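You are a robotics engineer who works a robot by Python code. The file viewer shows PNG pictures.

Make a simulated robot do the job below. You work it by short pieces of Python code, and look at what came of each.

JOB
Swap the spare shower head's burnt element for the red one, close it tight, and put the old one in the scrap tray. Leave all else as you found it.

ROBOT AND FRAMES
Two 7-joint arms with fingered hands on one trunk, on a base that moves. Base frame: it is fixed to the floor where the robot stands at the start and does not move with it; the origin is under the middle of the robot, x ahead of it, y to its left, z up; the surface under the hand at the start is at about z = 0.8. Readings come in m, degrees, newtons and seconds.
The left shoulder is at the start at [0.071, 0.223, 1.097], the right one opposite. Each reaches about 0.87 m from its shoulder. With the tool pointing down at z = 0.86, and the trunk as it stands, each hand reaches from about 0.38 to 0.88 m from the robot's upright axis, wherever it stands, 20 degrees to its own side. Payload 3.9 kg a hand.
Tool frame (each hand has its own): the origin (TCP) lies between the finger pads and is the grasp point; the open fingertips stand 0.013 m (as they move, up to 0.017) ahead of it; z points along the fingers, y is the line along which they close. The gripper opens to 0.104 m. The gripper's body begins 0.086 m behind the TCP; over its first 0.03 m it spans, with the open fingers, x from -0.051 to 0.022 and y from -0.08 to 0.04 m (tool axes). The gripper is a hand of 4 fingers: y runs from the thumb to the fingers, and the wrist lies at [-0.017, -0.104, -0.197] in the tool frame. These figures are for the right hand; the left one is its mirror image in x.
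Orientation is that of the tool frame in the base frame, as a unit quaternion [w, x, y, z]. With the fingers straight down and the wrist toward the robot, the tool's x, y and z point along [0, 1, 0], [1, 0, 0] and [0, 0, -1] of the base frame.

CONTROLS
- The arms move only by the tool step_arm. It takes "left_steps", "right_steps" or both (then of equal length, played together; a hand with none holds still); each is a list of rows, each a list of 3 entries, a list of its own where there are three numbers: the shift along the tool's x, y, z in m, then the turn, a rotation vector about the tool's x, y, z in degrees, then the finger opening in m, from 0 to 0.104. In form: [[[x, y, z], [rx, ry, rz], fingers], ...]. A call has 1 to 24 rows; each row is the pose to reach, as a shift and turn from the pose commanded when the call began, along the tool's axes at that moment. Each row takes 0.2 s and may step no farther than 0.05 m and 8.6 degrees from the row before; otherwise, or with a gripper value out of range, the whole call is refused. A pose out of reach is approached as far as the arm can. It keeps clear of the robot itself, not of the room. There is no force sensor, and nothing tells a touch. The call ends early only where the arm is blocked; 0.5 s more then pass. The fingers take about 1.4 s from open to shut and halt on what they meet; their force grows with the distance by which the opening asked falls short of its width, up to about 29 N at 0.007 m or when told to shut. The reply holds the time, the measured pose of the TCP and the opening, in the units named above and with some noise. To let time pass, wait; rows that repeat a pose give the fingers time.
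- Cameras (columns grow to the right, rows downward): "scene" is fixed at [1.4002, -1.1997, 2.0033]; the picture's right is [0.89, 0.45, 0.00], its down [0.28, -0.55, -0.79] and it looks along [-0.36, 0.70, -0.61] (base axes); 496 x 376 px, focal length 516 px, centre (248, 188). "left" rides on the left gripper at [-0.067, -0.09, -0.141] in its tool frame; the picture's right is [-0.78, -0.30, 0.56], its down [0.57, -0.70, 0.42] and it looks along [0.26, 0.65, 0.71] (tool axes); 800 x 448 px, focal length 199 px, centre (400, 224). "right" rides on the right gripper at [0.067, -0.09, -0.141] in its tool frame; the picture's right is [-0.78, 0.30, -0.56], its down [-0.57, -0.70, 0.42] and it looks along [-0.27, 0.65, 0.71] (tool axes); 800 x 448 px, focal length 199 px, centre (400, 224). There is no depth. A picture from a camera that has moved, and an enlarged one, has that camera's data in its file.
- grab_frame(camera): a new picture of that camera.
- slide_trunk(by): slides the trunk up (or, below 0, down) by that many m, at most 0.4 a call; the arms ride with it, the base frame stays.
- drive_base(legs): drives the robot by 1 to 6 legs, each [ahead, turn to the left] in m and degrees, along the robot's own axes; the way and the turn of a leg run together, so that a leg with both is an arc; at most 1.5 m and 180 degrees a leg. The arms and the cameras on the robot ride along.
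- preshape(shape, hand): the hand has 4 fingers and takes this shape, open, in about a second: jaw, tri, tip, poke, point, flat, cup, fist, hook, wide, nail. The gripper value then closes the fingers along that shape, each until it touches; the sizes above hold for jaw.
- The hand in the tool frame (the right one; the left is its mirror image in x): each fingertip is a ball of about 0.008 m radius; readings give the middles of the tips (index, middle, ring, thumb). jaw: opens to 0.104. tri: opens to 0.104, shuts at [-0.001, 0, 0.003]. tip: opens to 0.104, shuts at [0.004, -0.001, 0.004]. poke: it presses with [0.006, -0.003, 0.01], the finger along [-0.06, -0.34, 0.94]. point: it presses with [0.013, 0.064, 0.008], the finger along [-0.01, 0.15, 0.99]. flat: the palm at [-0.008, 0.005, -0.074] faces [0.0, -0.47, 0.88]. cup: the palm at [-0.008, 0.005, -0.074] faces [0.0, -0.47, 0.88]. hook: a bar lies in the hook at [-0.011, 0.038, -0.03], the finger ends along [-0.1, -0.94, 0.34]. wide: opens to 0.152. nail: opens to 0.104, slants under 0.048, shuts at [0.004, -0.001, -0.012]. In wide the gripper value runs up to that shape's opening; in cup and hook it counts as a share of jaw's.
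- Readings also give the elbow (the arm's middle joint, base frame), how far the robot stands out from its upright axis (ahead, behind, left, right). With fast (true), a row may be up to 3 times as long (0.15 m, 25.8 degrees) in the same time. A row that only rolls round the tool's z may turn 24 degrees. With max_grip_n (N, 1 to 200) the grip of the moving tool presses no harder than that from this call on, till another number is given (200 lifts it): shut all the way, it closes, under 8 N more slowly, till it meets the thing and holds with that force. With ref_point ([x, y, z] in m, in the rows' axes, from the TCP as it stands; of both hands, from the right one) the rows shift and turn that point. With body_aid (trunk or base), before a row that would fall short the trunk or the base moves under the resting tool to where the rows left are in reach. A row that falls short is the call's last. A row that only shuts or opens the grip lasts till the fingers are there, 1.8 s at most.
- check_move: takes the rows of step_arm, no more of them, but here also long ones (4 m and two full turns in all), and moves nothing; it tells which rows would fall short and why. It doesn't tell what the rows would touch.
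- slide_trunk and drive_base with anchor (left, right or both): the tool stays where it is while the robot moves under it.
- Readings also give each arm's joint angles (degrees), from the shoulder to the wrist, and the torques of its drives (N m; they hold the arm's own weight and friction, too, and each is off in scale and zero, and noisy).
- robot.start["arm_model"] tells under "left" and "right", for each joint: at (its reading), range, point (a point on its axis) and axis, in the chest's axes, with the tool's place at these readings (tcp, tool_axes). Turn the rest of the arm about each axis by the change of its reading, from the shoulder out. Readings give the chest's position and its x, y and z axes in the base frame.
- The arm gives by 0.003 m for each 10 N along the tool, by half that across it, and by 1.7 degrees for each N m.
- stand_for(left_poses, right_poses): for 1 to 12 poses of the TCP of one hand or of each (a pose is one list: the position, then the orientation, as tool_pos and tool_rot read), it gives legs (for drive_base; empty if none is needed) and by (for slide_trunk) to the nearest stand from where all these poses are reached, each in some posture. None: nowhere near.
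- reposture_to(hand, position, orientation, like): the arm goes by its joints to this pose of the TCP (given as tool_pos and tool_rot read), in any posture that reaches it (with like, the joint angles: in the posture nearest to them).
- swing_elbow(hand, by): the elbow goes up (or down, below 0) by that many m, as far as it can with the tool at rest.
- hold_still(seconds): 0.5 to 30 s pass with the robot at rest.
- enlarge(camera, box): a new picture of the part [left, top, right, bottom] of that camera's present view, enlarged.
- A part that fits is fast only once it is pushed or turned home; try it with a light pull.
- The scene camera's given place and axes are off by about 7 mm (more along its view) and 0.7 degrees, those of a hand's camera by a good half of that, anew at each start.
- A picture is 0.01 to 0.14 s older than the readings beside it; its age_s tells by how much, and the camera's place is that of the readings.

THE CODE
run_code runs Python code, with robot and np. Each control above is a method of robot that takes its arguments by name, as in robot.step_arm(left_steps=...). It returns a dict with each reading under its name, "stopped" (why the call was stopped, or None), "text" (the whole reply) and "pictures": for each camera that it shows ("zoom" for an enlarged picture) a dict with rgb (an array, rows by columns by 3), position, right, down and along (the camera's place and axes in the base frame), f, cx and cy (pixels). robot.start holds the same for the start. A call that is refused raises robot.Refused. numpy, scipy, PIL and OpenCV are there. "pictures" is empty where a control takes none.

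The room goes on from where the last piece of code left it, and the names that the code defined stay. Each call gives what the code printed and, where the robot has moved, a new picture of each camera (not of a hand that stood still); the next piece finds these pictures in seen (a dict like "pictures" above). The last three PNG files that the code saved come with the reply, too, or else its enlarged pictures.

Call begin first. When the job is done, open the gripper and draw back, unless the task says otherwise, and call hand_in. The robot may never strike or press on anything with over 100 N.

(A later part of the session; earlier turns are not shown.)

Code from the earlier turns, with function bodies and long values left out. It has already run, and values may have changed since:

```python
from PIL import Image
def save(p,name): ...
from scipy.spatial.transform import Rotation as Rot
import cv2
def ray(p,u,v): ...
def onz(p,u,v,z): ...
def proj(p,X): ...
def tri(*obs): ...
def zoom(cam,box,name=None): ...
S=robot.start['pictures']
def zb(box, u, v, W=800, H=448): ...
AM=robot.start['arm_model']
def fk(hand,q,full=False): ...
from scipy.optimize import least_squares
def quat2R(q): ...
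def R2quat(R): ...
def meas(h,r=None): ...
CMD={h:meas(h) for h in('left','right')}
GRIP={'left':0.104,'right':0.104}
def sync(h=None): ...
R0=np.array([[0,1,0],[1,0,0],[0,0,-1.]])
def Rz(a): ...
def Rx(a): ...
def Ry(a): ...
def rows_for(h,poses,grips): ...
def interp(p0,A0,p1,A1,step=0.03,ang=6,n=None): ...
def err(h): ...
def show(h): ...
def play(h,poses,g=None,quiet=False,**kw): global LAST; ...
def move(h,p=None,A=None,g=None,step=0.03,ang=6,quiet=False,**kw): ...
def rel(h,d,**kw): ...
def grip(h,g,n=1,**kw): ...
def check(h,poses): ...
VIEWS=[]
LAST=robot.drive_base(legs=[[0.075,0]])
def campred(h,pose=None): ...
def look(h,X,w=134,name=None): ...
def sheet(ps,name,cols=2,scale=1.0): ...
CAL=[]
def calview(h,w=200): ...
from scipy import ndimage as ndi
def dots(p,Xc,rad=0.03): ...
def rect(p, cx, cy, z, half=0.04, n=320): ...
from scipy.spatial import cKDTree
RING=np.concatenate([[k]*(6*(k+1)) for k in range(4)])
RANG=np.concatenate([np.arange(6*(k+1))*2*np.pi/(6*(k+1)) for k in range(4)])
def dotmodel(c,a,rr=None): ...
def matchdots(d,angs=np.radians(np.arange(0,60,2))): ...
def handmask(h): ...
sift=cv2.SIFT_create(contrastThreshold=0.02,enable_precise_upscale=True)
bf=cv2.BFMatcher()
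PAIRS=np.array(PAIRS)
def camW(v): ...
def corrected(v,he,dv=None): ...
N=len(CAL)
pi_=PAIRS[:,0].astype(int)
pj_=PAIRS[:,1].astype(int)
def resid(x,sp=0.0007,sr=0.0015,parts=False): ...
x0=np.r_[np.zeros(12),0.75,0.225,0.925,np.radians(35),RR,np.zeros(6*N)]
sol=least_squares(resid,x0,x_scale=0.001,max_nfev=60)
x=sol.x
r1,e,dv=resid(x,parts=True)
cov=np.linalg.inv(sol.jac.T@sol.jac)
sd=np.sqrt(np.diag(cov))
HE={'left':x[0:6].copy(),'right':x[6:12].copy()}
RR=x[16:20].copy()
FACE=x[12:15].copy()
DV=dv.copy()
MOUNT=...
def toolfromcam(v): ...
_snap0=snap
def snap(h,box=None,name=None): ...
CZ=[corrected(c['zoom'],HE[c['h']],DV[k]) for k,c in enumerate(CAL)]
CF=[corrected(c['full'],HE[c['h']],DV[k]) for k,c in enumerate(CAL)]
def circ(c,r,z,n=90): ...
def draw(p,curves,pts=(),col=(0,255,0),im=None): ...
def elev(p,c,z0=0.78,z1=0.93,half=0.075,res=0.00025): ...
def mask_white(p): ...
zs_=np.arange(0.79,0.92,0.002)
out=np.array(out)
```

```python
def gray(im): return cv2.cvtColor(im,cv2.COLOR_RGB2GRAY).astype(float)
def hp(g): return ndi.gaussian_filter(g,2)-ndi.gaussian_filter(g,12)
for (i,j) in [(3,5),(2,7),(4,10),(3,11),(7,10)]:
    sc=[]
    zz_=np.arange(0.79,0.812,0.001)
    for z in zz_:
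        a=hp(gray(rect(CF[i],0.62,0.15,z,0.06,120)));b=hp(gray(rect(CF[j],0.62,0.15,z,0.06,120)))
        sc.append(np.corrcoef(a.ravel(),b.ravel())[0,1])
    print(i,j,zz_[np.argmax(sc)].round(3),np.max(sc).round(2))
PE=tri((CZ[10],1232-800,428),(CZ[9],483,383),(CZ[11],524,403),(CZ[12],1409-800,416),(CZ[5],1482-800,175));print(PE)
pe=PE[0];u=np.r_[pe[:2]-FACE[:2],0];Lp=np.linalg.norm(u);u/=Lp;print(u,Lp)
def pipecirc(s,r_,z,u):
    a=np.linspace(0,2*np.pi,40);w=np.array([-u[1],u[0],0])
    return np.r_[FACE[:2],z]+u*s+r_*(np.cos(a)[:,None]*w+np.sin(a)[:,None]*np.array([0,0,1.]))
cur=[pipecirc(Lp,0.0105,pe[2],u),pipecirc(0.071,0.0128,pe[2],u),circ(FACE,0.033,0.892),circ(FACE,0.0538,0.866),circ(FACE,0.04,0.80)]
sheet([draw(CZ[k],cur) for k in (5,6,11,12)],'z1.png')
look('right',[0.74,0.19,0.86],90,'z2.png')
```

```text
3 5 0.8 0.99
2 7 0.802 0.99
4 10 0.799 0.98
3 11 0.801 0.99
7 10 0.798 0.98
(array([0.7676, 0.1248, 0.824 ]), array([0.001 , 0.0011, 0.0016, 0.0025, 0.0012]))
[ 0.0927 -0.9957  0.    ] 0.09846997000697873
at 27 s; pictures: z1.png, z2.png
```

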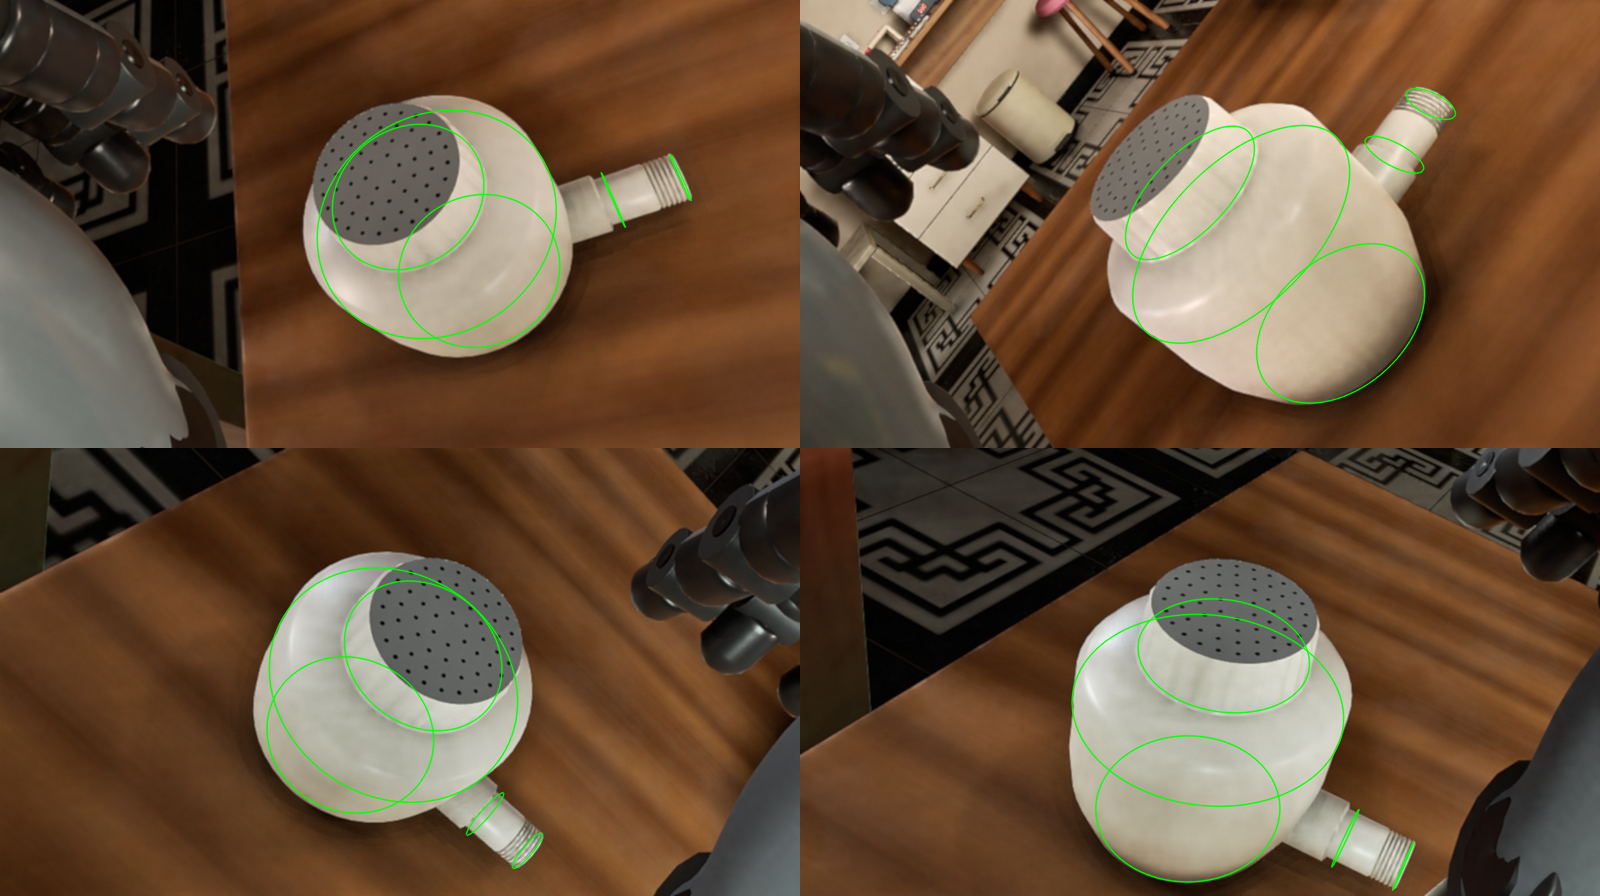

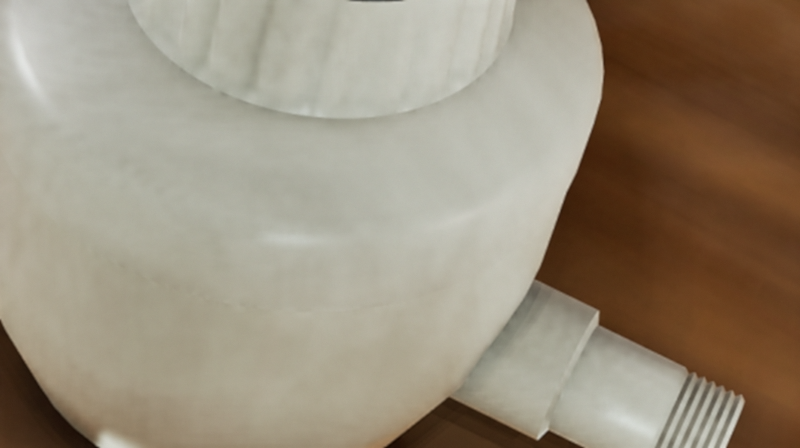

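```python
PU=u.copy();PZ=0.824
def crop(p,box,s=4):
    im=np.asarray(p['rgb']).astype(np.uint8)[box[1]:box[3],box[0]:box[2]]
    im=cv2.resize(im,None,fx=s,fy=s,interpolation=cv2.INTER_CUBIC)
    for x_ in range((box[0]//20+1)*20,box[2],20): cv2.putText(im,str(x_),((x_-box[0])*s-10,12),0,0.35,(0,255,0));cv2.line(im,((x_-box[0])*s,14),((x_-box[0])*s,22),(0,255,0))
    for y_ in range((box[1]//20+1)*20,box[3],20): cv2.putText(im,str(y_),(10,(y_-box[1])*s+4),0,0.35,(0,255,0));cv2.line(im,(0,(y_-box[1])*s),(8,(y_-box[1])*s),(0,255,0))
    return im
RS=corrected(S['right'],HE['right']);RV=corrected(VIEWS[3],HE['right'])
print('card top',tri((RS,464,128),(RV,388,107),(CF[8],365,126)))
print('card foot',tri((RS,346,246),(RV,320,211),(CF[8],298,238),(CF[3],495,156)))
print('card bottom',tri((CF[3],419,183),(CF[10],428,356),(CF[12],492,360)))
print('red',tri((RS,267,314),(RV,250,239),(CF[8],197,289),(CF[3],598,96)))
sheet([CF[k] for k in (2,4,5,9)],'z1.png')
print(LAST['text'])
```

```text
card top (array([ 0.63 , -0.056,  1.069]), array([0.0008, 0.0011, 0.0011]))
card foot (array([ 0.5939, -0.0536,  0.8059]), array([0.0022, 0.002 , 0.0027, 0.0004]))
card bottom (array([ 0.7801, -0.0671,  0.8115]), array([0.0004, 0.0012, 0.0016]))
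red (array([ 0.4458, -0.0119,  0.8785]), array([0.0016, 0.0013, 0.0009, 0.0006]))
time_s: 26.6
left_tool_pos: [0.5008, 0.4204, 1.0609]
left_tool_rot: [0.003, 0.766, 0.643, -0.001]
left_grip_width: 0.1041
left_shape: jaw
left_fingertips: [[-0.0122, 0.0588, 0.0044], [0.0104, 0.0599, 0.0042], [0.0361, 0.06, 0.0002], [-0.0003, -0.0596, 0.0019]]
left_joint angles: [-15.6, 73.9, 49.6, 129.1, 88.9, -90.1, 15.5]
left_joint torques: [4.76, 11.76, 8.01, 0.56, -0.89, 0.74, 0.06]
left_elbow: [0.1236, 0.5067, 1.0458]
right_tool_pos: [0.6592, 0.1207, 1.0]
right_tool_rot: [-0.038, 0.599, 0.76, 0.248]
right_grip_width: 0.1039
right_shape: jaw
right_fingertips: [[0.0126, 0.0584, 0.0023], [-0.0112, 0.0603, 0.004], [-0.0355, 0.0608, -0.0005], [0.0005, -0.0602, 0.0008]]
right_joint angles: [74.5, 40.5, -54.5, 101.6, -136.9, 60.9, -106.5]
right_joint torques: [16.64, 3.03, 8.52, -0.27, -0.03, -0.64, -0.08]
right_elbow: [0.4354, -0.3255, 1.0897]
right joints allow a turn about the tool's z of: [320.0, -40.0]
trunk travel left (down, up): [-0.55, 0.39]
robot x, y, heading: [0.078, -0.0013, 0.1]
stands out: [0.657, 0.235, 0.575, 0.392]
chest position: [0.0763, -0.0012, 1.1021]
chest axes: [[1.0, -0.002, 0.0], [0.002, 1.0, 0.0002], [0.0, -0.0002, 1.0]]
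at 27 s; pictures: z1.png
```

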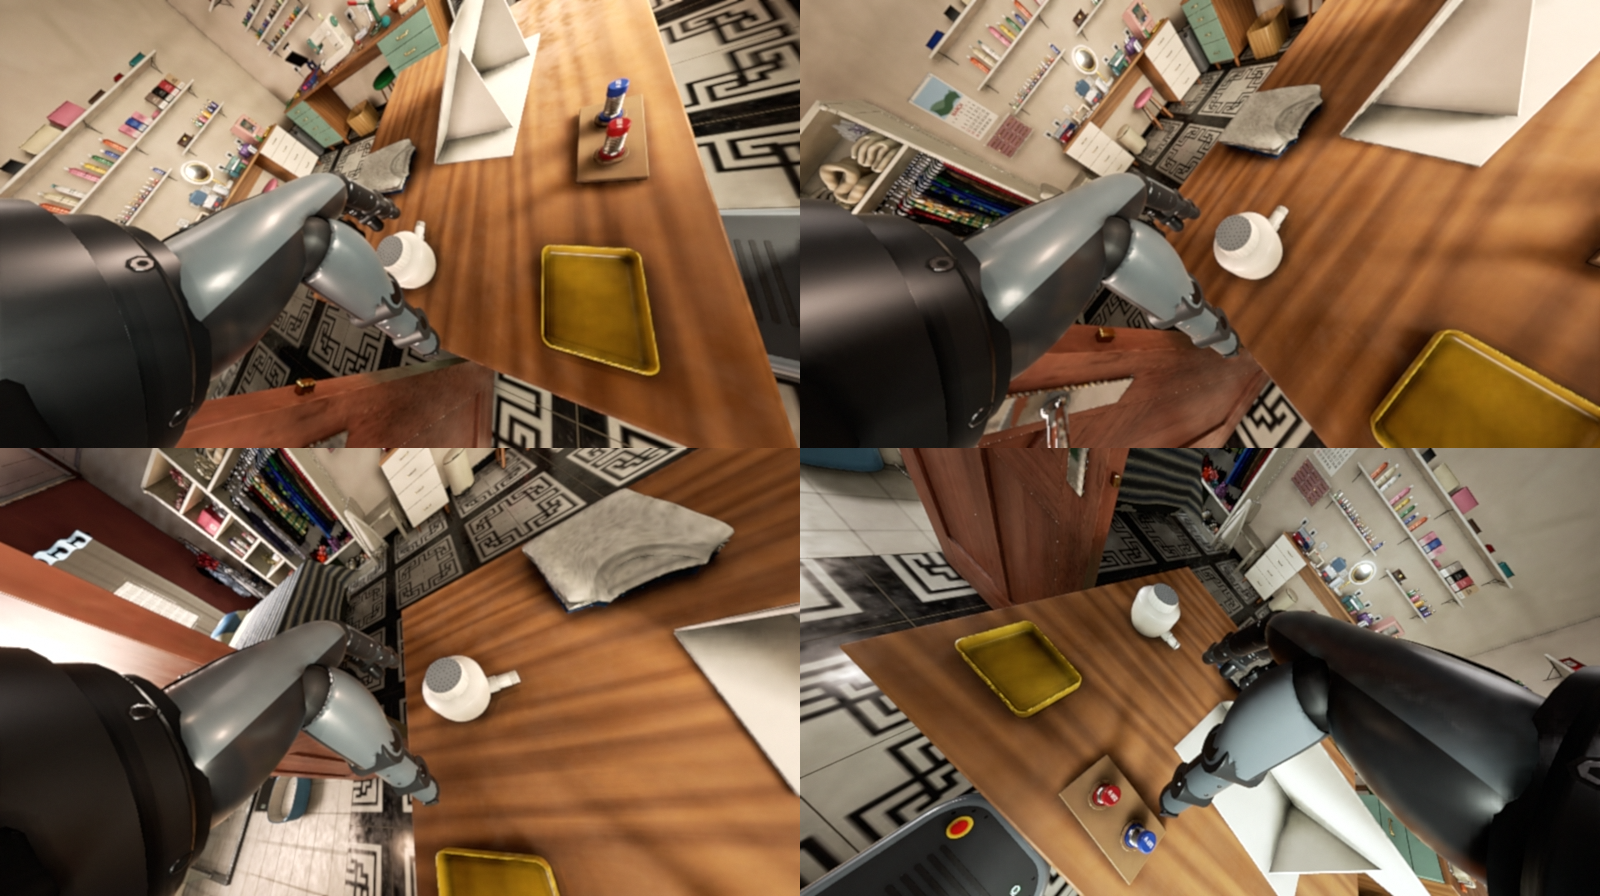

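```python
def chest(): return np.array(LAST['chest position']),np.array(LAST['chest axes']).T
def ik(h,p,A,q0,w=2e-4):
    cp,cA=chest();pl=cA.T@(np.array(p)-cp);Al=cA.T@A;rg=np.array(AM[h]['range']);q0=np.clip(np.array(q0,float),rg[:,0]+.01,rg[:,1]-.01)
    def f(q):
        P,B=fk(h,q);return np.r_[(P-pl)*10,Rot.from_matrix(B@Al.T).as_rotvec()*2,(q-q0)*w]
    s=least_squares(f,q0,bounds=(rg[:,0],rg[:,1]));return s.x,np.linalg.norm(s.fun[:6])
def armpts(h,q):
    cp,cA=chest();P,A,pts=fk(h,q,True);return pts@cA.T+cp,cA@P+cp,cA@A
def segd(a,b,c,d,n=30):
    P=np.linspace(a,b,n);Q=np.linspace(c,d,n);return np.linalg.norm(P[:,None]-Q[None],axis=2).min()
CT=np.array([0.63,-0.056,1.069]);CB=np.array([0.78,-0.067,0.81]);CT2=np.array([0.595,-0.48,1.069])
def cardclear(h,q):
    pts,P,A=armpts(h,q);el,wr=pts[3],pts[5]
    return min(segd(el,wr,CT,CB),segd(el,wr,CT,CT2),segd(wr,P,CT,CB)),el,wr
def holdpose(az,th,lean,r_=0.083,z=0.8245,c=None):
    c=FACE if c is None else c
    u=np.array([np.cos(np.radians(az)),np.sin(np.radians(az)),0])
    return np.r_[c[:2],z]+u*r_,Rz(az-270)@Ry(-lean)@Rx(th)@R0
qr=LAST['right_joint angles']
print('now',cardclear('right',qr))
for az in (275.3,255):
  for th in (10,20,25):
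    for lean in (0,15):
        p,A=holdpose(az,th,lean);q,e=ik('right',p,A,qr);d,el,wr=cardclear('right',q)
        print(az,th,lean,'e%.3f'%e,q.round(0),'d %.3f'%d,el.round(2),wr.round(2),'cam',(p+A@MOUNT['right'][0]).round(3))
```

```text
now (np.float64(0.12033448630438798), array([ 0.4351, -0.3255,  1.0894]), array([0.5189, 0.0054, 1.1323]))
275.3 10 0 e0.000 [  75.   10.  -56.   45. -133.   57. -132.] d 0.073 [ 0.44 -0.18  1.04] [0.67 0.08 1.02] cam [0.673 0.173 0.974]
275.3 10 15 e0.000 [  73.   17.  -65.   62. -149.   52. -112.] d 0.099 [ 0.45 -0.22  1.04] [0.62 0.08 0.98] cam [0.637 0.17  0.946]
275.3 20 0 e0.000 [  70.   14.  -55.   49. -127.   50. -132.] d 0.061 [ 0.44 -0.21  1.03] [0.67 0.05 1.  ] cam [0.675 0.147 0.979]
275.3 20 15 e0.000 [  69.   21.  -63.   64. -146.   42. -112.] d 0.091 [ 0.44 -0.24  1.02] [0.63 0.04 0.97] cam [0.638 0.143 0.951]
275.3 25 0 e0.000 [  68.   16.  -53.   51. -125.   47. -133.] d 0.056 [ 0.44 -0.22  1.02] [0.67 0.03 1.  ] cam [0.676 0.133 0.98 ]
275.3 25 15 e0.000 [  67.   22.  -62.   65. -143.   37. -112.] d 0.086 [ 0.44 -0.25  1.02] [0.63 0.03 0.96] cam [0.639 0.13  0.951]
255 10 0 e0.000 [  77.    9.  -61.   53. -143.   71. -102.] d 0.106 [ 0.44 -0.17  1.05] [0.62 0.12 1.02] cam [0.661 0.206 0.974]
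255 10 15 e0.000 [  75.   10.  -67.   64. -159.   74.  -90.] d 0.136 [ 0.44 -0.18  1.04] [0.58 0.13 0.98] cam [0.626 0.215 0.946]
255 20 0 e0.000 [  72.   15.  -60.   62. -144.   65.  -96.] d 0.102 [ 0.44 -0.21  1.03] [0.61 0.09 1.  ] cam [0.654 0.18  0.979]
255 20 15 e0.000 [  70.   16.  -65.   72. -162.   67.  -85.] d 0.137 [ 0.44 -0.21  1.02] [0.57 0.1  0.97] cam [0.618 0.19  0.951]
255 25 0 e0.000 [  69.   17.  -59.   66. -145.   61.  -93.] d 0.102 [ 0.44 -0.22  1.02] [0.61 0.07 1.  ] cam [0.65  0.167 0.98 ]
255 25 15 e0.000 [  67.   18.  -63.   75. -164.   63.  -82.] d 0.139 [ 0.44 -0.23  1.01] [0.57 0.09 0.96] cam [0.615 0.177 0.951]
at 27 s; pictures: none, as the robot has not moved
```

```python
LAST=robot.preshape(shape='tri',hand='left');LAST=robot.preshape(shape='tri',hand='right');sync()
def both_grip(g,n=3):
    global LAST
    LAST=robot.step_arm(left_steps=[[[0,0,0],[0,0,0],g]]*n,right_steps=[[[0,0,0],[0,0,0],g]]*n);GRIP['left']=GRIP['right']=g
TIPS={}
for g in (0.104,0.085,0.066,0.045,0.03,0.02,0.0):
    both_grip(g);TIPS[g]=np.array(LAST['right_fingertips'])
    print(g,LAST['right_grip_width'],LAST['right_fingertips'],'|',LAST['left_grip_width'],LAST['left_fingertips'])
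grip('right',0.045,3);grip('left',0.088,3)
look('scene',CMD['right'][0],90,'z1.png');look('scene',CMD['left'][0],90,'z2.png');
```

```text
0.104 0.104 [[0.0126, 0.0584, 0.0023], [-0.0112, 0.0603, 0.004], [-0.0297, -0.0073, -0.0533], [0.0005, -0.0602, 0.0008]] | 0.1038 [[-0.0122, 0.0588, 0.0044], [0.0104, 0.0599, 0.0042], [0.0307, -0.0068, -0.054], [-0.0003, -0.0596, 0.0019]]
0.085 0.0866 [[0.0104, 0.0499, 0.004], [-0.0103, 0.0497, 0.0041], [-0.0298, -0.0065, -0.0547], [-0.0001, -0.0508, 0.0029]] | 0.0864 [[-0.0112, 0.0506, 0.0035], [0.0106, 0.0493, 0.004], [0.0307, -0.0068, -0.054], [0.0, -0.0513, 0.0027]]
0.066 0.0663 [[0.0115, 0.0416, 0.0039], [-0.0115, 0.0406, 0.0036], [-0.0306, -0.0076, -0.0532], [-0.0001, -0.0418, 0.0025]] | 0.0668 [[-0.0112, 0.0416, 0.0039], [0.0108, 0.0404, 0.0039], [0.0307, -0.0068, -0.054], [0.0004, -0.0416, 0.0034]]
0.045 0.0429 [[0.0093, 0.0296, 0.0046], [-0.0108, 0.03, 0.0039], [-0.0296, -0.0063, -0.0546], [0.0, -0.0307, 0.003]] | 0.043 [[-0.0082, 0.0294, 0.0038], [0.0108, 0.0305, 0.0041], [0.0307, -0.0068, -0.054], [0.0005, -0.0315, 0.0032]]
0.03 0.029 [[0.009, 0.0233, 0.0042], [-0.0107, 0.0222, 0.0039], [-0.0296, -0.0063, -0.0546], [0.0001, -0.0243, 0.0032]] | 0.0295 [[-0.009, 0.022, 0.0036], [0.0117, 0.023, 0.0042], [0.0307, -0.0068, -0.054], [-0.0005, -0.0219, 0.0023]]
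0.02 0.0189 [[0.0074, 0.0178, 0.0039], [-0.0114, 0.018, 0.0042], [-0.0296, -0.0063, -0.0546], [-0.0001, -0.0177, 0.0032]] | 0.0209 [[-0.008, 0.017, 0.0036], [0.0109, 0.0186, 0.0038], [0.0301, -0.0069, -0.0532], [-0.0006, -0.0194, 0.0022]]
0.0 0.0003 [[0.0075, 0.007, 0.0037], [-0.0109, 0.0017, 0.0025], [-0.0302, -0.0047, -0.064], [-0.0009, -0.0001, 0.0007]] | 0.0001 [[-0.007, 0.0051, 0.0048], [0.0107, 0.001, 0.0018], [0.03, -0.0054, -0.0644], [-0.0003, -0.0021, 0.0011]]
right pos [0.6593 0.1209 0.9995] err mm [ 0.  -0.1  0. ] deg [ 0.1 -0.1  0.2] grip 0.0438 q [74.6, 40.4, -54.6, 101.4, -136.7, 61.0, -106.6] t 43.4
left pos [0.5009 0.4207 1.0606] err mm [0.1 0.  0. ] deg [0. 0. 0.] grip 0.088 q [-15.6, 74.0, 49.6, 129.1, 88.9, -90.1, 15.5] t 44.8
at 45 s; pictures: scene, right, left, z1.png, z2.png
```

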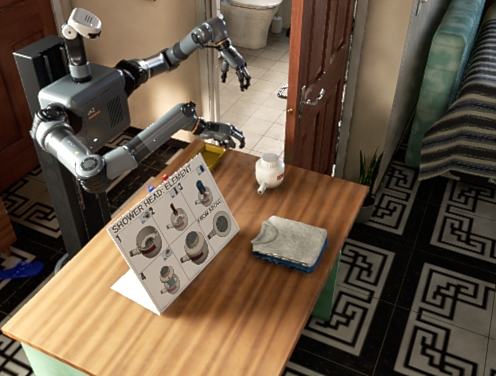

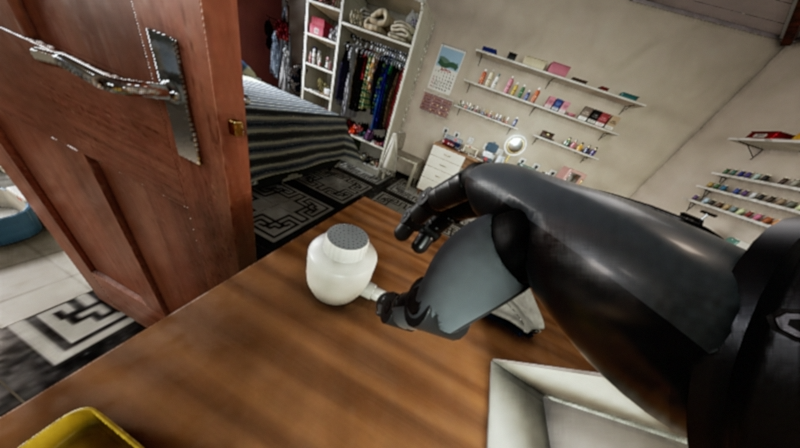

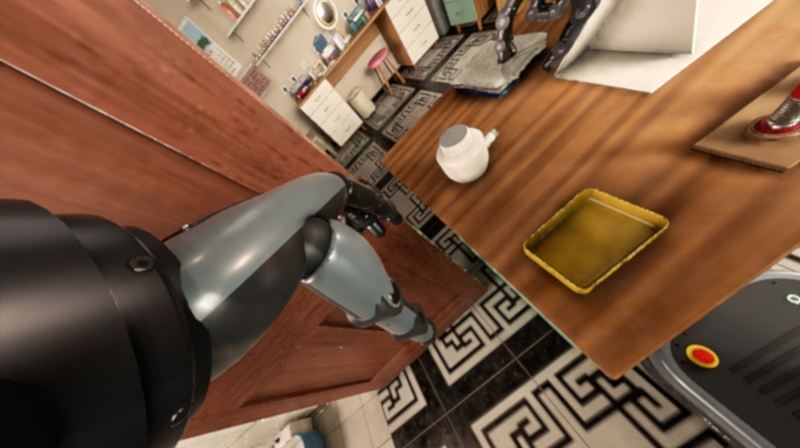

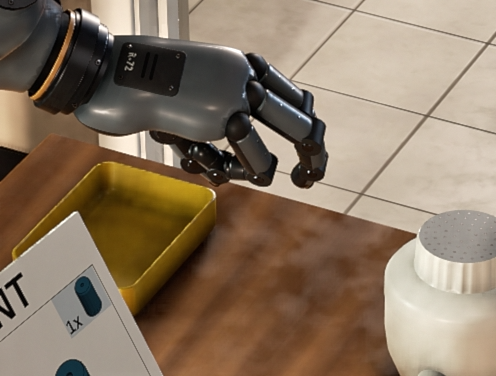

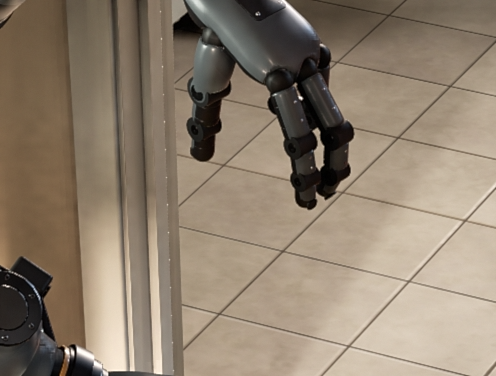

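```python
PAZ=np.degrees(np.arctan2(PU[1],PU[0]))%360
HP,HA=holdpose(PAZ,20,12,0.083,0.826)
pre=HP+np.array([0,0,0.05])
sync('right')
path=interp(*CMD['right'],pre+[-0.02,0.0,0.06],HA,0.025,5);path+=interp(*path[-1],pre,HA,0.02,5)
q=LAST['right_joint angles']
for p,A in path:
    q,e=ik('right',p,A,q);print(round(cardclear('right',q)[0],3),end=' ')
print(check('right',path))
play('right',path)
print(cardclear('right',LAST['right_joint angles']))
def tipsw(h,pose=None):
    p,A=pose or meas(h);return p+np.array(LAST[h+'_fingertips'])@A.T
v=look('right',HP,200)
Image.fromarray(draw(v,[pipecirc(0.0985,0.0105,PZ,PU),pipecirc(0.066,0.013,PZ,PU)],tipsw('right',v['ctool']))).save('z1.png')
print(v['ctool'][0],tipsw('right'))
look('scene',[0.7,0.05,0.95],130,'z2.png');
```

```text
0.115 0.103 0.088 0.075 0.063 0.058 0.056 0.057 0.061 every row is in reach
right fingertips at the last pose, as now bent (base frame): [[0.794, 0.154, 0.882], [0.797, 0.134, 0.875], [0.755, 0.093, 0.914], [0.735, 0.139, 0.867]]
STOPPED stopped in row 9 (right hand): the arm was blocked; the commanded pose is now the measured one | time_s: 47.2
left_tool_pos: [0.5031, 0.4172, 1.0605]
left_tool_rot: [0.0, 0.767, 0.642, 0.0]
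left_grip_width: 0.088
left_shape: tri
left_fingertips: [[-0.0121, 0.0509, 0.0046], [0.0116, 0.0519, 0.004], [0.0296, -0.0068, -0.0544], [0.0006, -0.0522, 0.0028]]
left_joint angles: [-15.5, 74.1, 49.6, 129.0, 89.0, -90.1, 15.5]
left_joint torques: [5.35, 11.48, 8.5, 0.12, -0.84, 0.62, 0.06]
left_elbow: [0.122, 0.5093, 1.0441]
right_tool_pos: [0.7655, 0.1424, 0.9018]
right_tool_rot: [-0.06, 0.643, 0.736, 0.201]
right_grip_width: 0.044
right_shape: tri
right_fingertips: [[0.0095, 0.0297, 0.0041], [-0.0101, 0.0297, 0.0047], [-0.0298, -0.008, -0.0536], [0.0, -0.0321, 0.0027]]
right_joint angles: [75.6, 24.5, -60.8, 67.5, -134.8, 49.1, -115.7]
right_joint torques: [19.96, 2.35, 7.94, 1.59, 0.34, -0.75, -0.05]
right_elbow: [0.4517, -0.2491, 1.0609]
right joints allow a turn about the tool's z of: [70.0, -30.0]
trunk travel left (down, up): [-0.556, 0.384]
robot x, y, heading: [0.0785, -0.0013, 0.0]
stands out: [0.75, 0.235, 0.574, 0.321]
chest position: [0.0785, -0.0003, 1.1011]
chest axes: [[1.0, -0.0033, -0.001], [0.0033, 1.0, 0.0006], [0.001, -0.0006, 1.0]]
stopped in row 9 (right hand): the arm was blocked; the commanded pose is now the measured one
right pos [0.7655 0.1424 0.9018] err mm [-0.7  2.2 25.8] deg [ 0.9 -0.6  0.2] grip 0.044 q [75.6, 24.5, -60.8, 67.5, -134.8, 49.1, -115.7] t 47.2
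(np.float64(0.05293920261311509), array([ 0.452 , -0.2478,  1.0632]), array([0.6324, 0.0448, 1.0523]))
[0.7654 0.1414 0.9037] [[0.7935 0.1554 0.9079]
 [0.7968 0.1375 0.9005]
 [0.7535 0.0941 0.9386]
 [0.7348 0.1405 0.8923]]
at 47 s; pictures: scene, right, z1.png, z2.png
```

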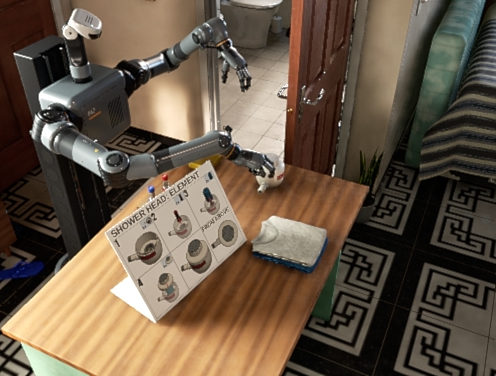

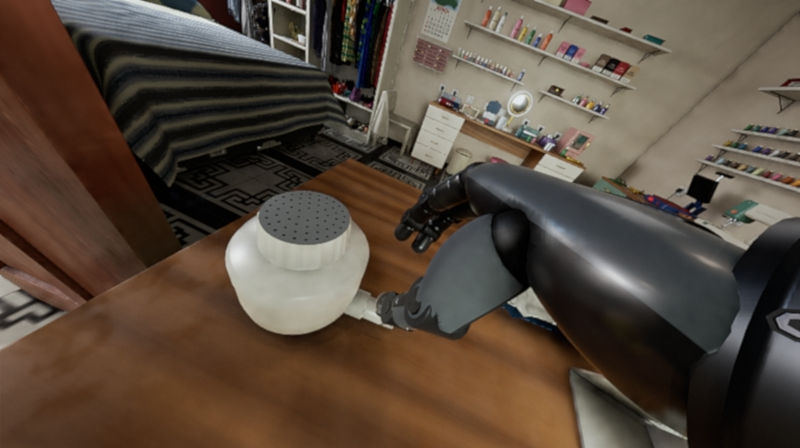

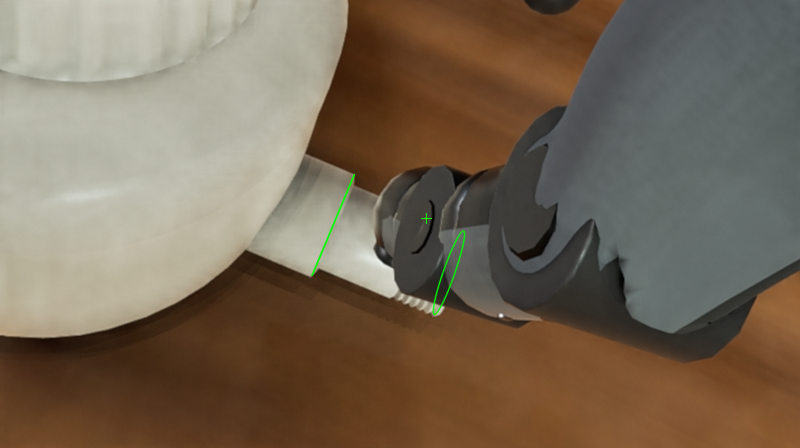

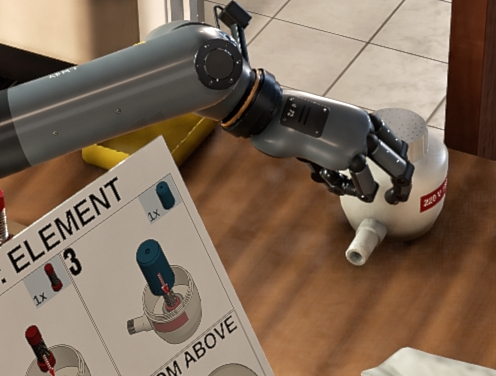

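```python
sc=snap('scene',[95,140,265,330],'z1.png')
sheet([crop(S['scene'],[95,140,265,330],4),crop(snap('scene'),[95,140,265,330],4)],'z2.png')
vr=snap('right',[520,300,800,448],'z3.png')
```

```text
at 47 s; pictures: z1.png, z2.png, z3.png
```

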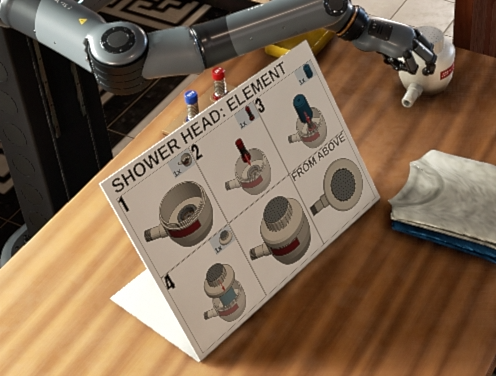

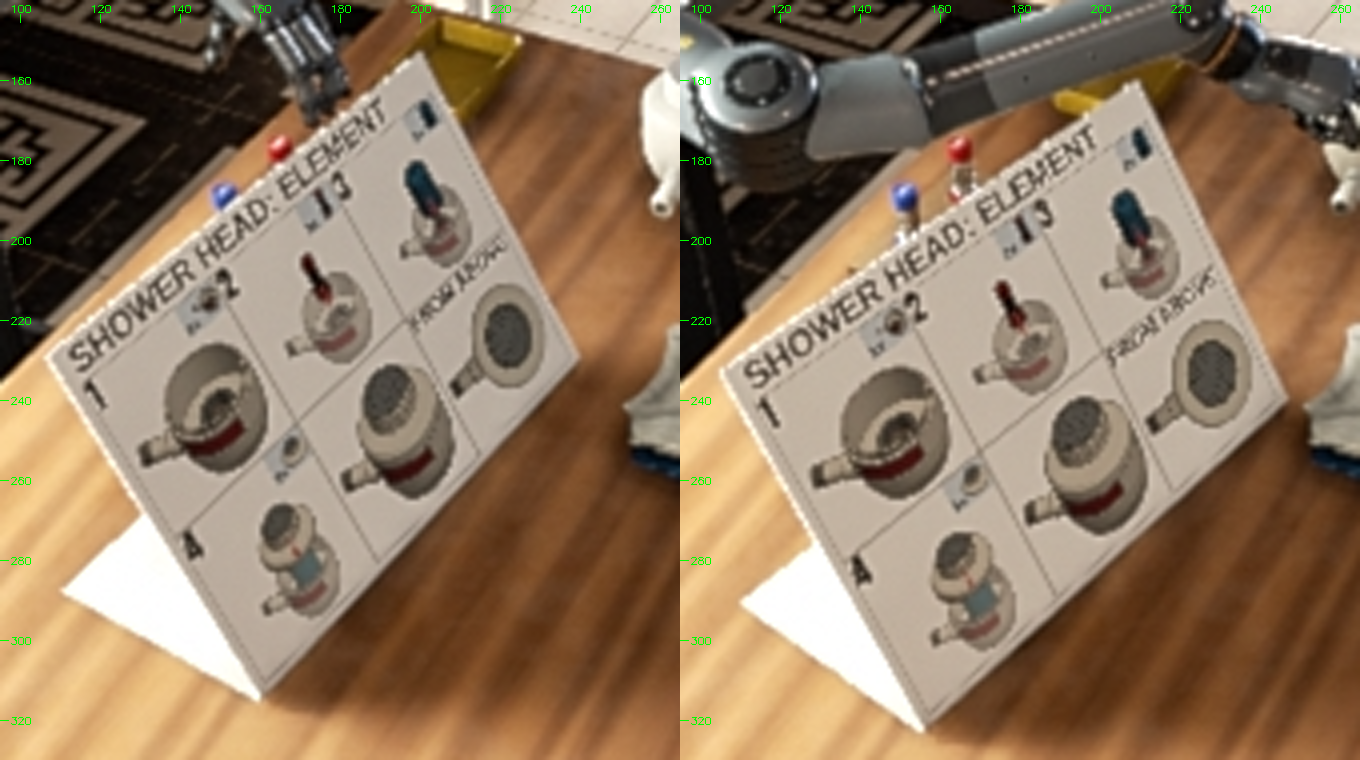

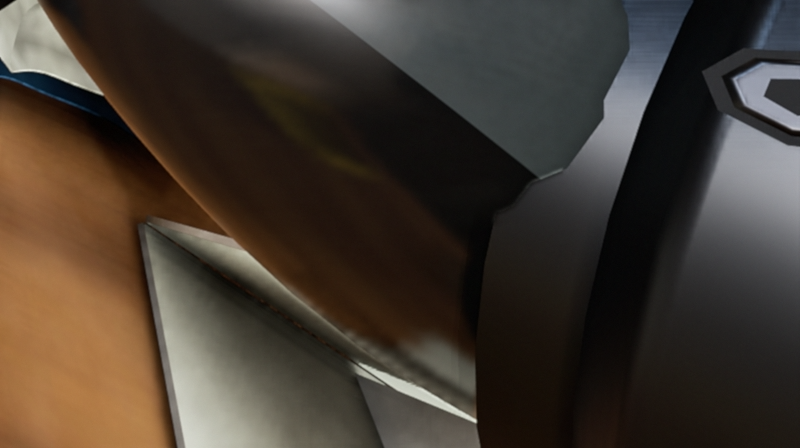

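```python
SC=S['scene']
bef=dict(TR=(199.5,153,1.069),BR=(239.8,229,0.803),BL=(160.3,315,0.803),TL=(106,229,1.069),F=(110.5,287.5,0.803))
aft=dict(TR=(209.5,160,1.069),BR=(246.5,239.5,0.803),BL=(155.5,323,0.803),TL=(104.5,233,1.069),F=(110,290.5,0.803))
for k in bef:
    a=onz(SC,*bef[k]);b=onz(SC,*aft[k]);print(k,a,b,b-a)
print(onz(vr,146,219,0.805))
print(armpts('right',LAST['right_joint angles'])[0])
```

```text
TR [ 0.6326 -0.0386  1.069 ] [ 0.6813 -0.0581  1.069 ] [ 0.0487 -0.0195  0.    ]
BR [ 0.7791 -0.0437  0.803 ] [ 0.8233 -0.0795  0.803 ] [ 0.0442 -0.0358  0.    ]
BL [ 0.7455 -0.4707  0.803 ] [ 0.7494 -0.5001  0.803 ] [ 0.004  -0.0294  0.    ]
TL [ 0.5983 -0.4623  1.069 ] [ 0.6049 -0.4765  1.069 ] [ 0.0066 -0.0142  0.    ]
F [ 0.5518 -0.4537  0.803 ] [ 0.558  -0.4638  0.803 ] [ 0.0062 -0.0101  0.    ]
[ 0.829  -0.1066  0.805 ]
[[ 0.1478 -0.1541  1.101 ]
 [ 0.1675 -0.2192  1.1157]
 [ 0.2508 -0.2364  1.0984]
 [ 0.452  -0.2478  1.0632]
 [ 0.5392 -0.1758  1.0646]
 [ 0.6324  0.0448  1.0523]
 [ 0.6721  0.064   1.0194]]
at 47 s; pictures: none, as the robot has not moved
```

```python
CARD0=dict(CT=CT.copy(),CB=CB.copy())
CT=np.array([0.679,-0.076,1.069]);CB=np.array([0.826,-0.103,0.805]);CT2=np.array([0.602,-0.49,1.069])
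RED=np.array([0.4458,-0.0119,0.8785])
DOOR=[(np.array([0.73,0.42,0.7]),np.array([0.73,0.42,1.5])),(np.array([0.77,0.42,0.7]),np.array([0.77,0.42,1.5])),(np.array([0.66,0.48,1.03]),np.array([0.66,0.63,1.0]))]
def armsegs(h,q):
    pts,P,A=armpts(h,q)
    return [(pts[2],pts[3],0.06),(pts[3],pts[4],0.06),(pts[4],pts[5],0.045),(pts[5],pts[6],0.045),(pts[6],P-A[:,2]*0.07,0.045)]
def clear(h,q):
    ob={'card':[(CT,CB),(CT,CT2),((CT+CT2)/2,(CB+np.array([0.75,-0.52,0.805]))/2)],'door':DOOR,'elems':[(RED,RED+[0,-0.08,0])]}
    return {k:round(float(min(segd(a,b,c,d)-r_ for a,b,r_ in armsegs(h,q) for c,d in v)),3) for k,v in ob.items()}
def simpath(h,path):
    q=LAST[h+'_joint angles'];w={};emax=0
    for p,A in path:
        q,e=ik(h,p,A,q);emax=max(emax,e)
        for k,v in clear(h,q).items(): w[k]=min(w.get(k,9),v)
    print(h,'min clearance',w,'ik err %.3f'%emax,'end q',q.round(0));return w
print(clear('right',LAST['right_joint angles']))
sync('right')
simpath('right',interp(*CMD['right'],HP,HA,0.01,3))
```

```text
{'card': 0.046, 'door': 0.259, 'elems': 0.164}
right min clearance {'card': 0.046, 'door': 0.259, 'elems': 0.124} ik err 0.000 end q [  71.   21.  -64.   62. -140.   43. -114.]
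at 47 s; pictures: none, as the robot has not moved
```

```python
def truepose(h):
    v=snap(h);pc,Ac=v['ctool'];pm,Am=meas(h)
    return 0.65*pc+0.35*pm,Rot.from_matrix(np.array([Ac,Am])).mean([0.65,0.35]).as_matrix()
def tsync(h): CMD[h]=truepose(h)
tsync('right')
move('right',HP+[0,0,0.025],HA,step=0.01,ang=3)
tsync('right');print(CMD['right'][0]-HP,clear('right',LAST['right_joint angles']))
print(tipsw('right',CMD['right']))
look('scene',HP+[0,0.02,0.03],70,'z1.png');
v=look('left',HP+[0,0.02,0.03],110,'z2.png')
```

```text
right pos [0.7645 0.1429 0.8499] err mm [-1.7  2.7 -1.1] deg [-0.1 -0.4  0.3] grip 0.044 q [72.6, 22.2, -63.6, 64.3, -138.0, 44.7, -114.2] t 48.7
[-0.0013  0.0032  0.0247] {'card': 0.061, 'door': 0.258, 'elems': 0.138}
[[0.7929 0.1565 0.8565]
 [0.7962 0.1385 0.8494]
 [0.753  0.0957 0.8882]
 [0.7341 0.1413 0.8413]]
at 49 s; pictures: scene, right, z1.png, z2.png
```

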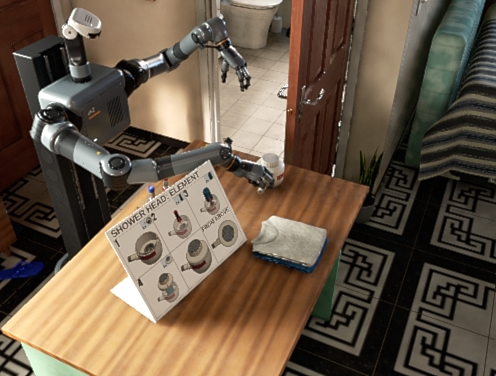

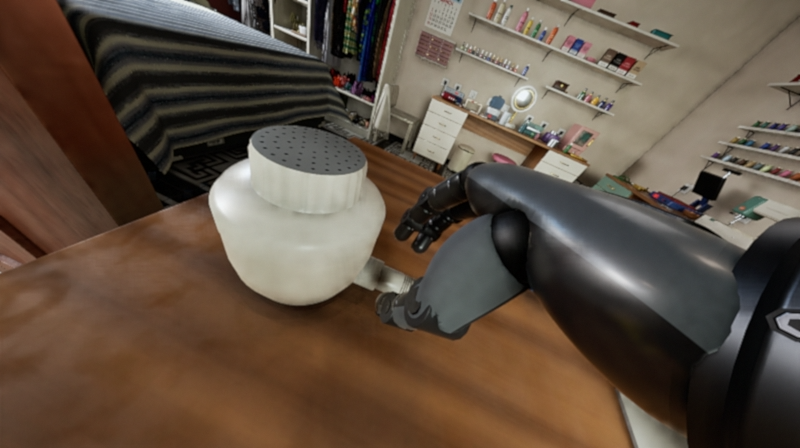

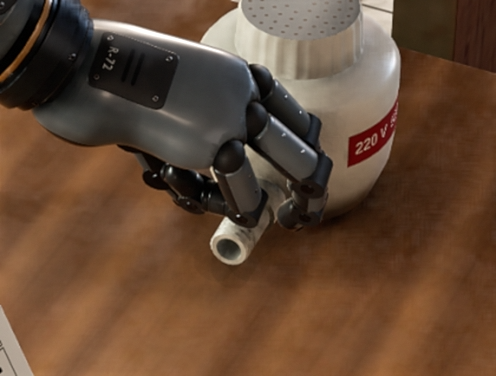

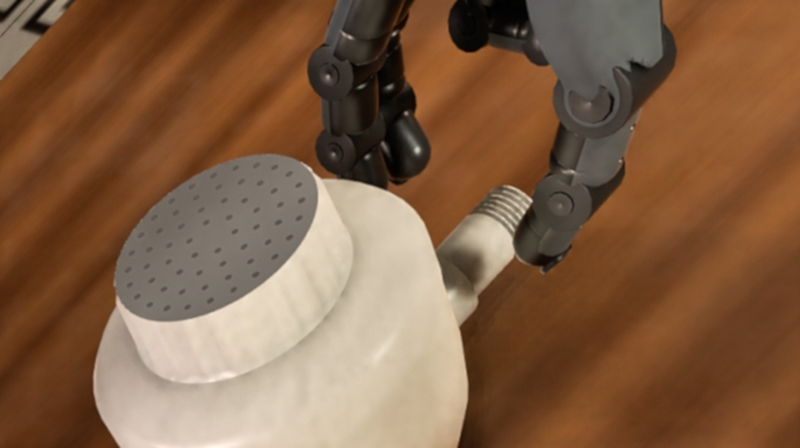

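```python
HP[2]=0.825
move('right',HP,HA,step=0.006,ang=3)
tsync('right');print(CMD['right'][0]-HP)
d=HP-CMD['right'][0]
if np.linalg.norm(d)>0.0012:
    move('right',HP,HA);tsync('right');print(CMD['right'][0]-HP)
print(tipsw('right',CMD['right']))
TQ0=np.array(LAST['right_joint torques'])
grip('right',0.0,2,max_grip_n=200)
print(LAST['right_fingertips'],LAST['right_joint torques'],TQ0)
look('scene',HP+[0,0.02,0.03],70,'z1.png');
v=look('left',HP+[0,0.04,0.03],110)
Image.fromarray(draw(v,[pipecirc(0.0985,0.0105,PZ,PU),circ(FACE,0.0308,FACE[2])])).save('z2.png')
```

```text
right pos [0.7658 0.1395 0.8235] err mm [-0.4 -0.7 -1.5] deg [-0.1  0.1 -0.2] grip 0.044 q [71.2, 21.2, -64.8, 62.4, -139.4, 42.9, -113.4] t 50.2
[ 0.0001 -0.0008 -0.0009]
right pos [0.7665 0.1388 0.8272] err mm [ 0.3 -1.4  2.2] deg [-0.2 -0.   0.2] grip 0.044 q [71.4, 21.2, -64.7, 62.0, -138.5, 42.5, -114.5] t 50.7
[ 0.0006 -0.0011  0.0027]
[[0.7949 0.1522 0.8332]
 [0.7981 0.1342 0.8262]
 [0.7551 0.0915 0.8655]
 [0.736  0.137  0.8185]]
right pos [0.7665 0.1389 0.8268] err mm [-0.3 -0.2 -0.9] deg [0.  0.  0.1] grip 0.0138 q [71.3, 21.2, -64.7, 62.0, -138.5, 42.4, -114.4] t 52.4
[[0.0087, 0.0138, 0.0037], [-0.0114, 0.0142, 0.004], [-0.0305, -0.0078, -0.0579], [0.0, -0.018, 0.0028]] [19.36, 3.08, 7.49, 2.06, 0.13, -0.73, -0.03] [19.95  3.13  7.18  1.59  0.33 -0.72 -0.06]
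at 52 s; pictures: scene, right, z1.png, z2.png
```

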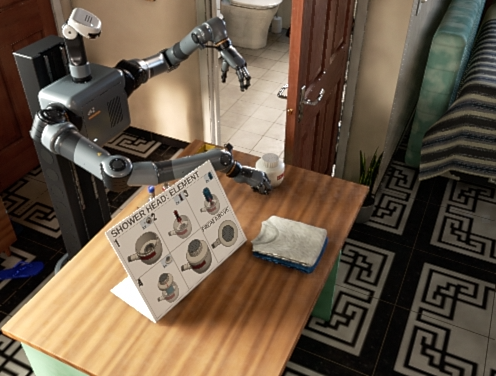

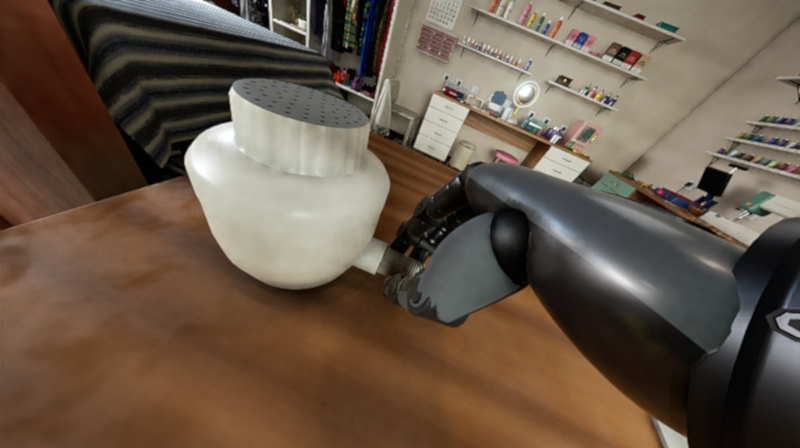

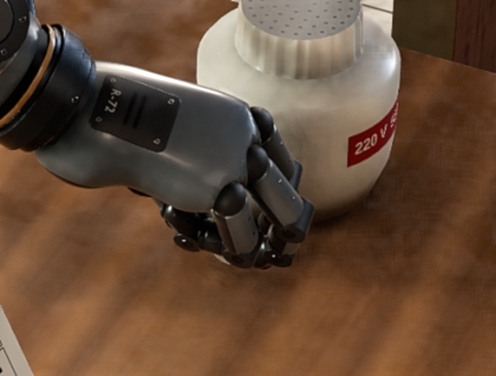

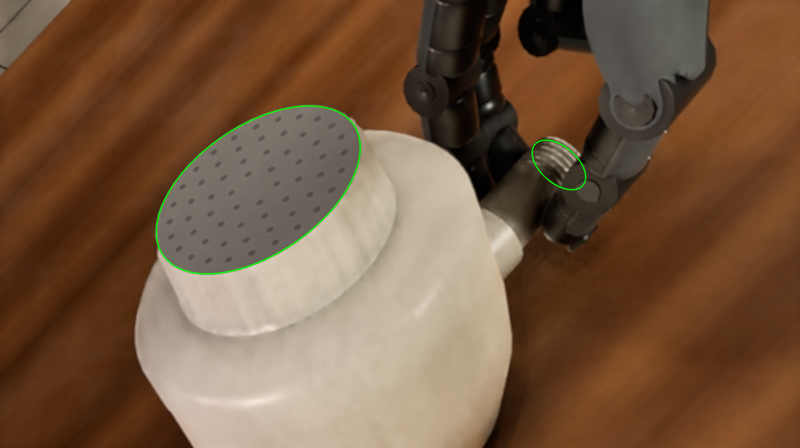

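```python
grip('right',0.036,3)
rel('right',[0,0.001,-0.0045])
pt,At=truepose('right');print(pt-HP,tipsw('right',(pt,At)),LAST['chest position'])
grip('right',0.0,2)
print(LAST['right_fingertips'],LAST['right_joint torques'])
v=look('left',HP+[0,0.04,0.03],110)
Image.fromarray(draw(v,[pipecirc(0.0985,0.0105,PZ,PU),circ(FACE,0.0308,FACE[2])])).save('z2.png')
look('right',HP+[0,0.01,0.0],160,'z1.png');
```

```text
right pos [0.766  0.1387 0.8268] err mm [-0.8 -0.4 -0.9] deg [-0.1 -0.1  0.1] grip 0.0358 q [71.3, 21.3, -64.8, 62.1, -138.5, 42.5, -114.4] t 54.0
right pos [0.7665 0.1407 0.8215] err mm [-0.3  0.6 -1.7] deg [-0.1 -0.1  0.1] grip 0.0358 q [71.1, 20.8, -65.0, 61.7, -138.9, 42.2, -114.2] t 54.5
[-0.0005  0.0003 -0.0026] [[0.7902 0.1532 0.8276]
 [0.7936 0.1342 0.8212]
 [0.7553 0.0925 0.8607]
 [0.7408 0.1394 0.8141]] [0.0777, -0.0, 1.1027]
right pos [0.7665 0.1405 0.8218] err mm [-0.3  0.4 -1.4] deg [0.  0.  0.1] grip 0.0046 q [71.1, 20.9, -65.0, 61.9, -139.0, 42.2, -114.0] t 56.8
[[0.0066, 0.0049, 0.0027], [-0.0115, 0.0013, 0.001], [-0.0304, -0.0057, -0.0625], [0.0013, -0.0052, 0.0002]] [19.77, 2.85, 7.5, 1.91, 0.19, -0.67, 0.01]
at 57 s; pictures: scene, right, z2.png, z1.png
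```

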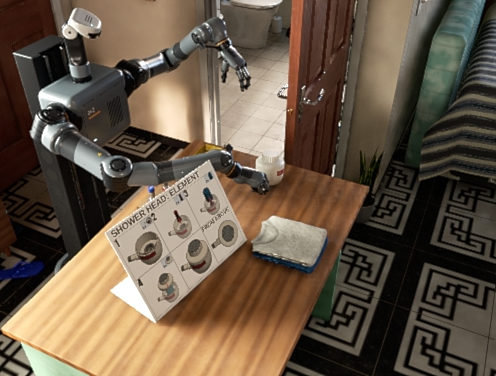

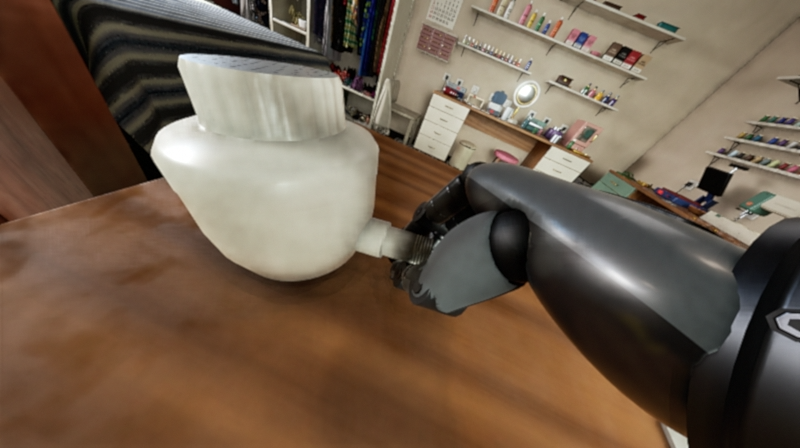

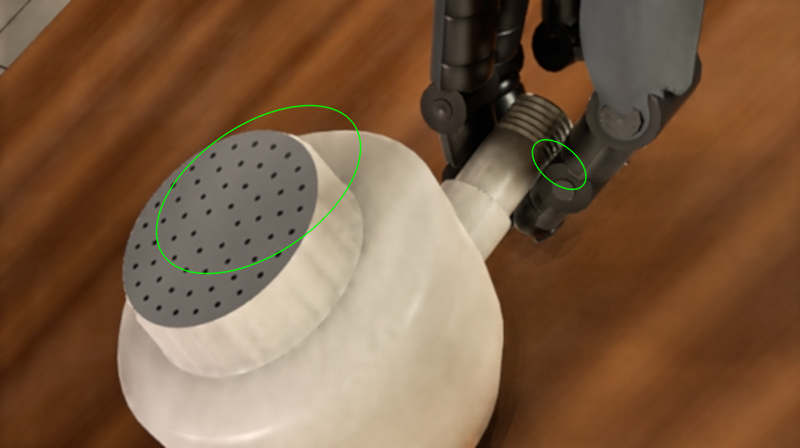

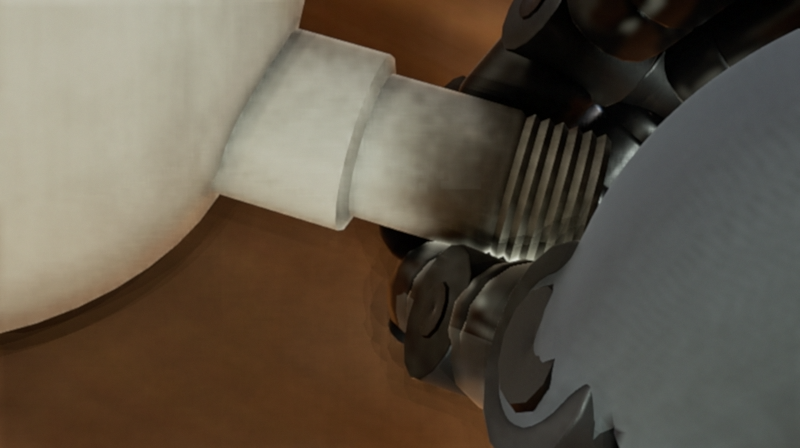

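```python
play('right',[CMD['right']]*8,[0.008,0.012,0.016,0.02,0.024,0.028,0.034,0.040])
LAST=robot.hold_still(seconds=0.7)
rel('right',[0,0,0.004])
pt,At=truepose('right');print(pt-HP,tipsw('right',(pt,At)),LAST['chest position'])
v=look('left',HP+[0,0.04,0.03],110)
Image.fromarray(draw(v,[pipecirc(0.0985,0.0105,PZ,PU),circ(FACE,0.0308,FACE[2])])).save('z2.png')
v=look('right',HP+[0,0.03,0.02],300)
Image.fromarray(draw(v,[pipecirc(0.0985,0.0105,PZ,PU),pipecirc(0.066,0.013,PZ,PU),circ(FACE,0.0308,FACE[2]),circ(FACE,0.04,0.8)])).save('z1.png')
```

```text
right pos [0.7649 0.1403 0.8233] err mm [-1.9  0.2  0.1] deg [-0.1 -0.1  0.1] grip 0.0381 q [71.2, 20.9, -65.0, 61.7, -138.8, 42.2, -114.2] t 59.9
right pos [0.7662 0.1408 0.828 ] err mm [-0.6  0.7  0.8] deg [ 0.  -0.2  0.1] grip 0.0381 q [71.4, 21.2, -64.9, 62.1, -138.6, 42.5, -114.2] t 61.2
[ 0.0001 -0.0001  0.0028] [[0.7929 0.1526 0.8328]
 [0.7962 0.1342 0.8265]
 [0.7547 0.0919 0.8659]
 [0.7383 0.1386 0.8192]] [0.0776, -0.0001, 1.1027]
at 61 s; pictures: scene, right, z2.png, z1.png
```

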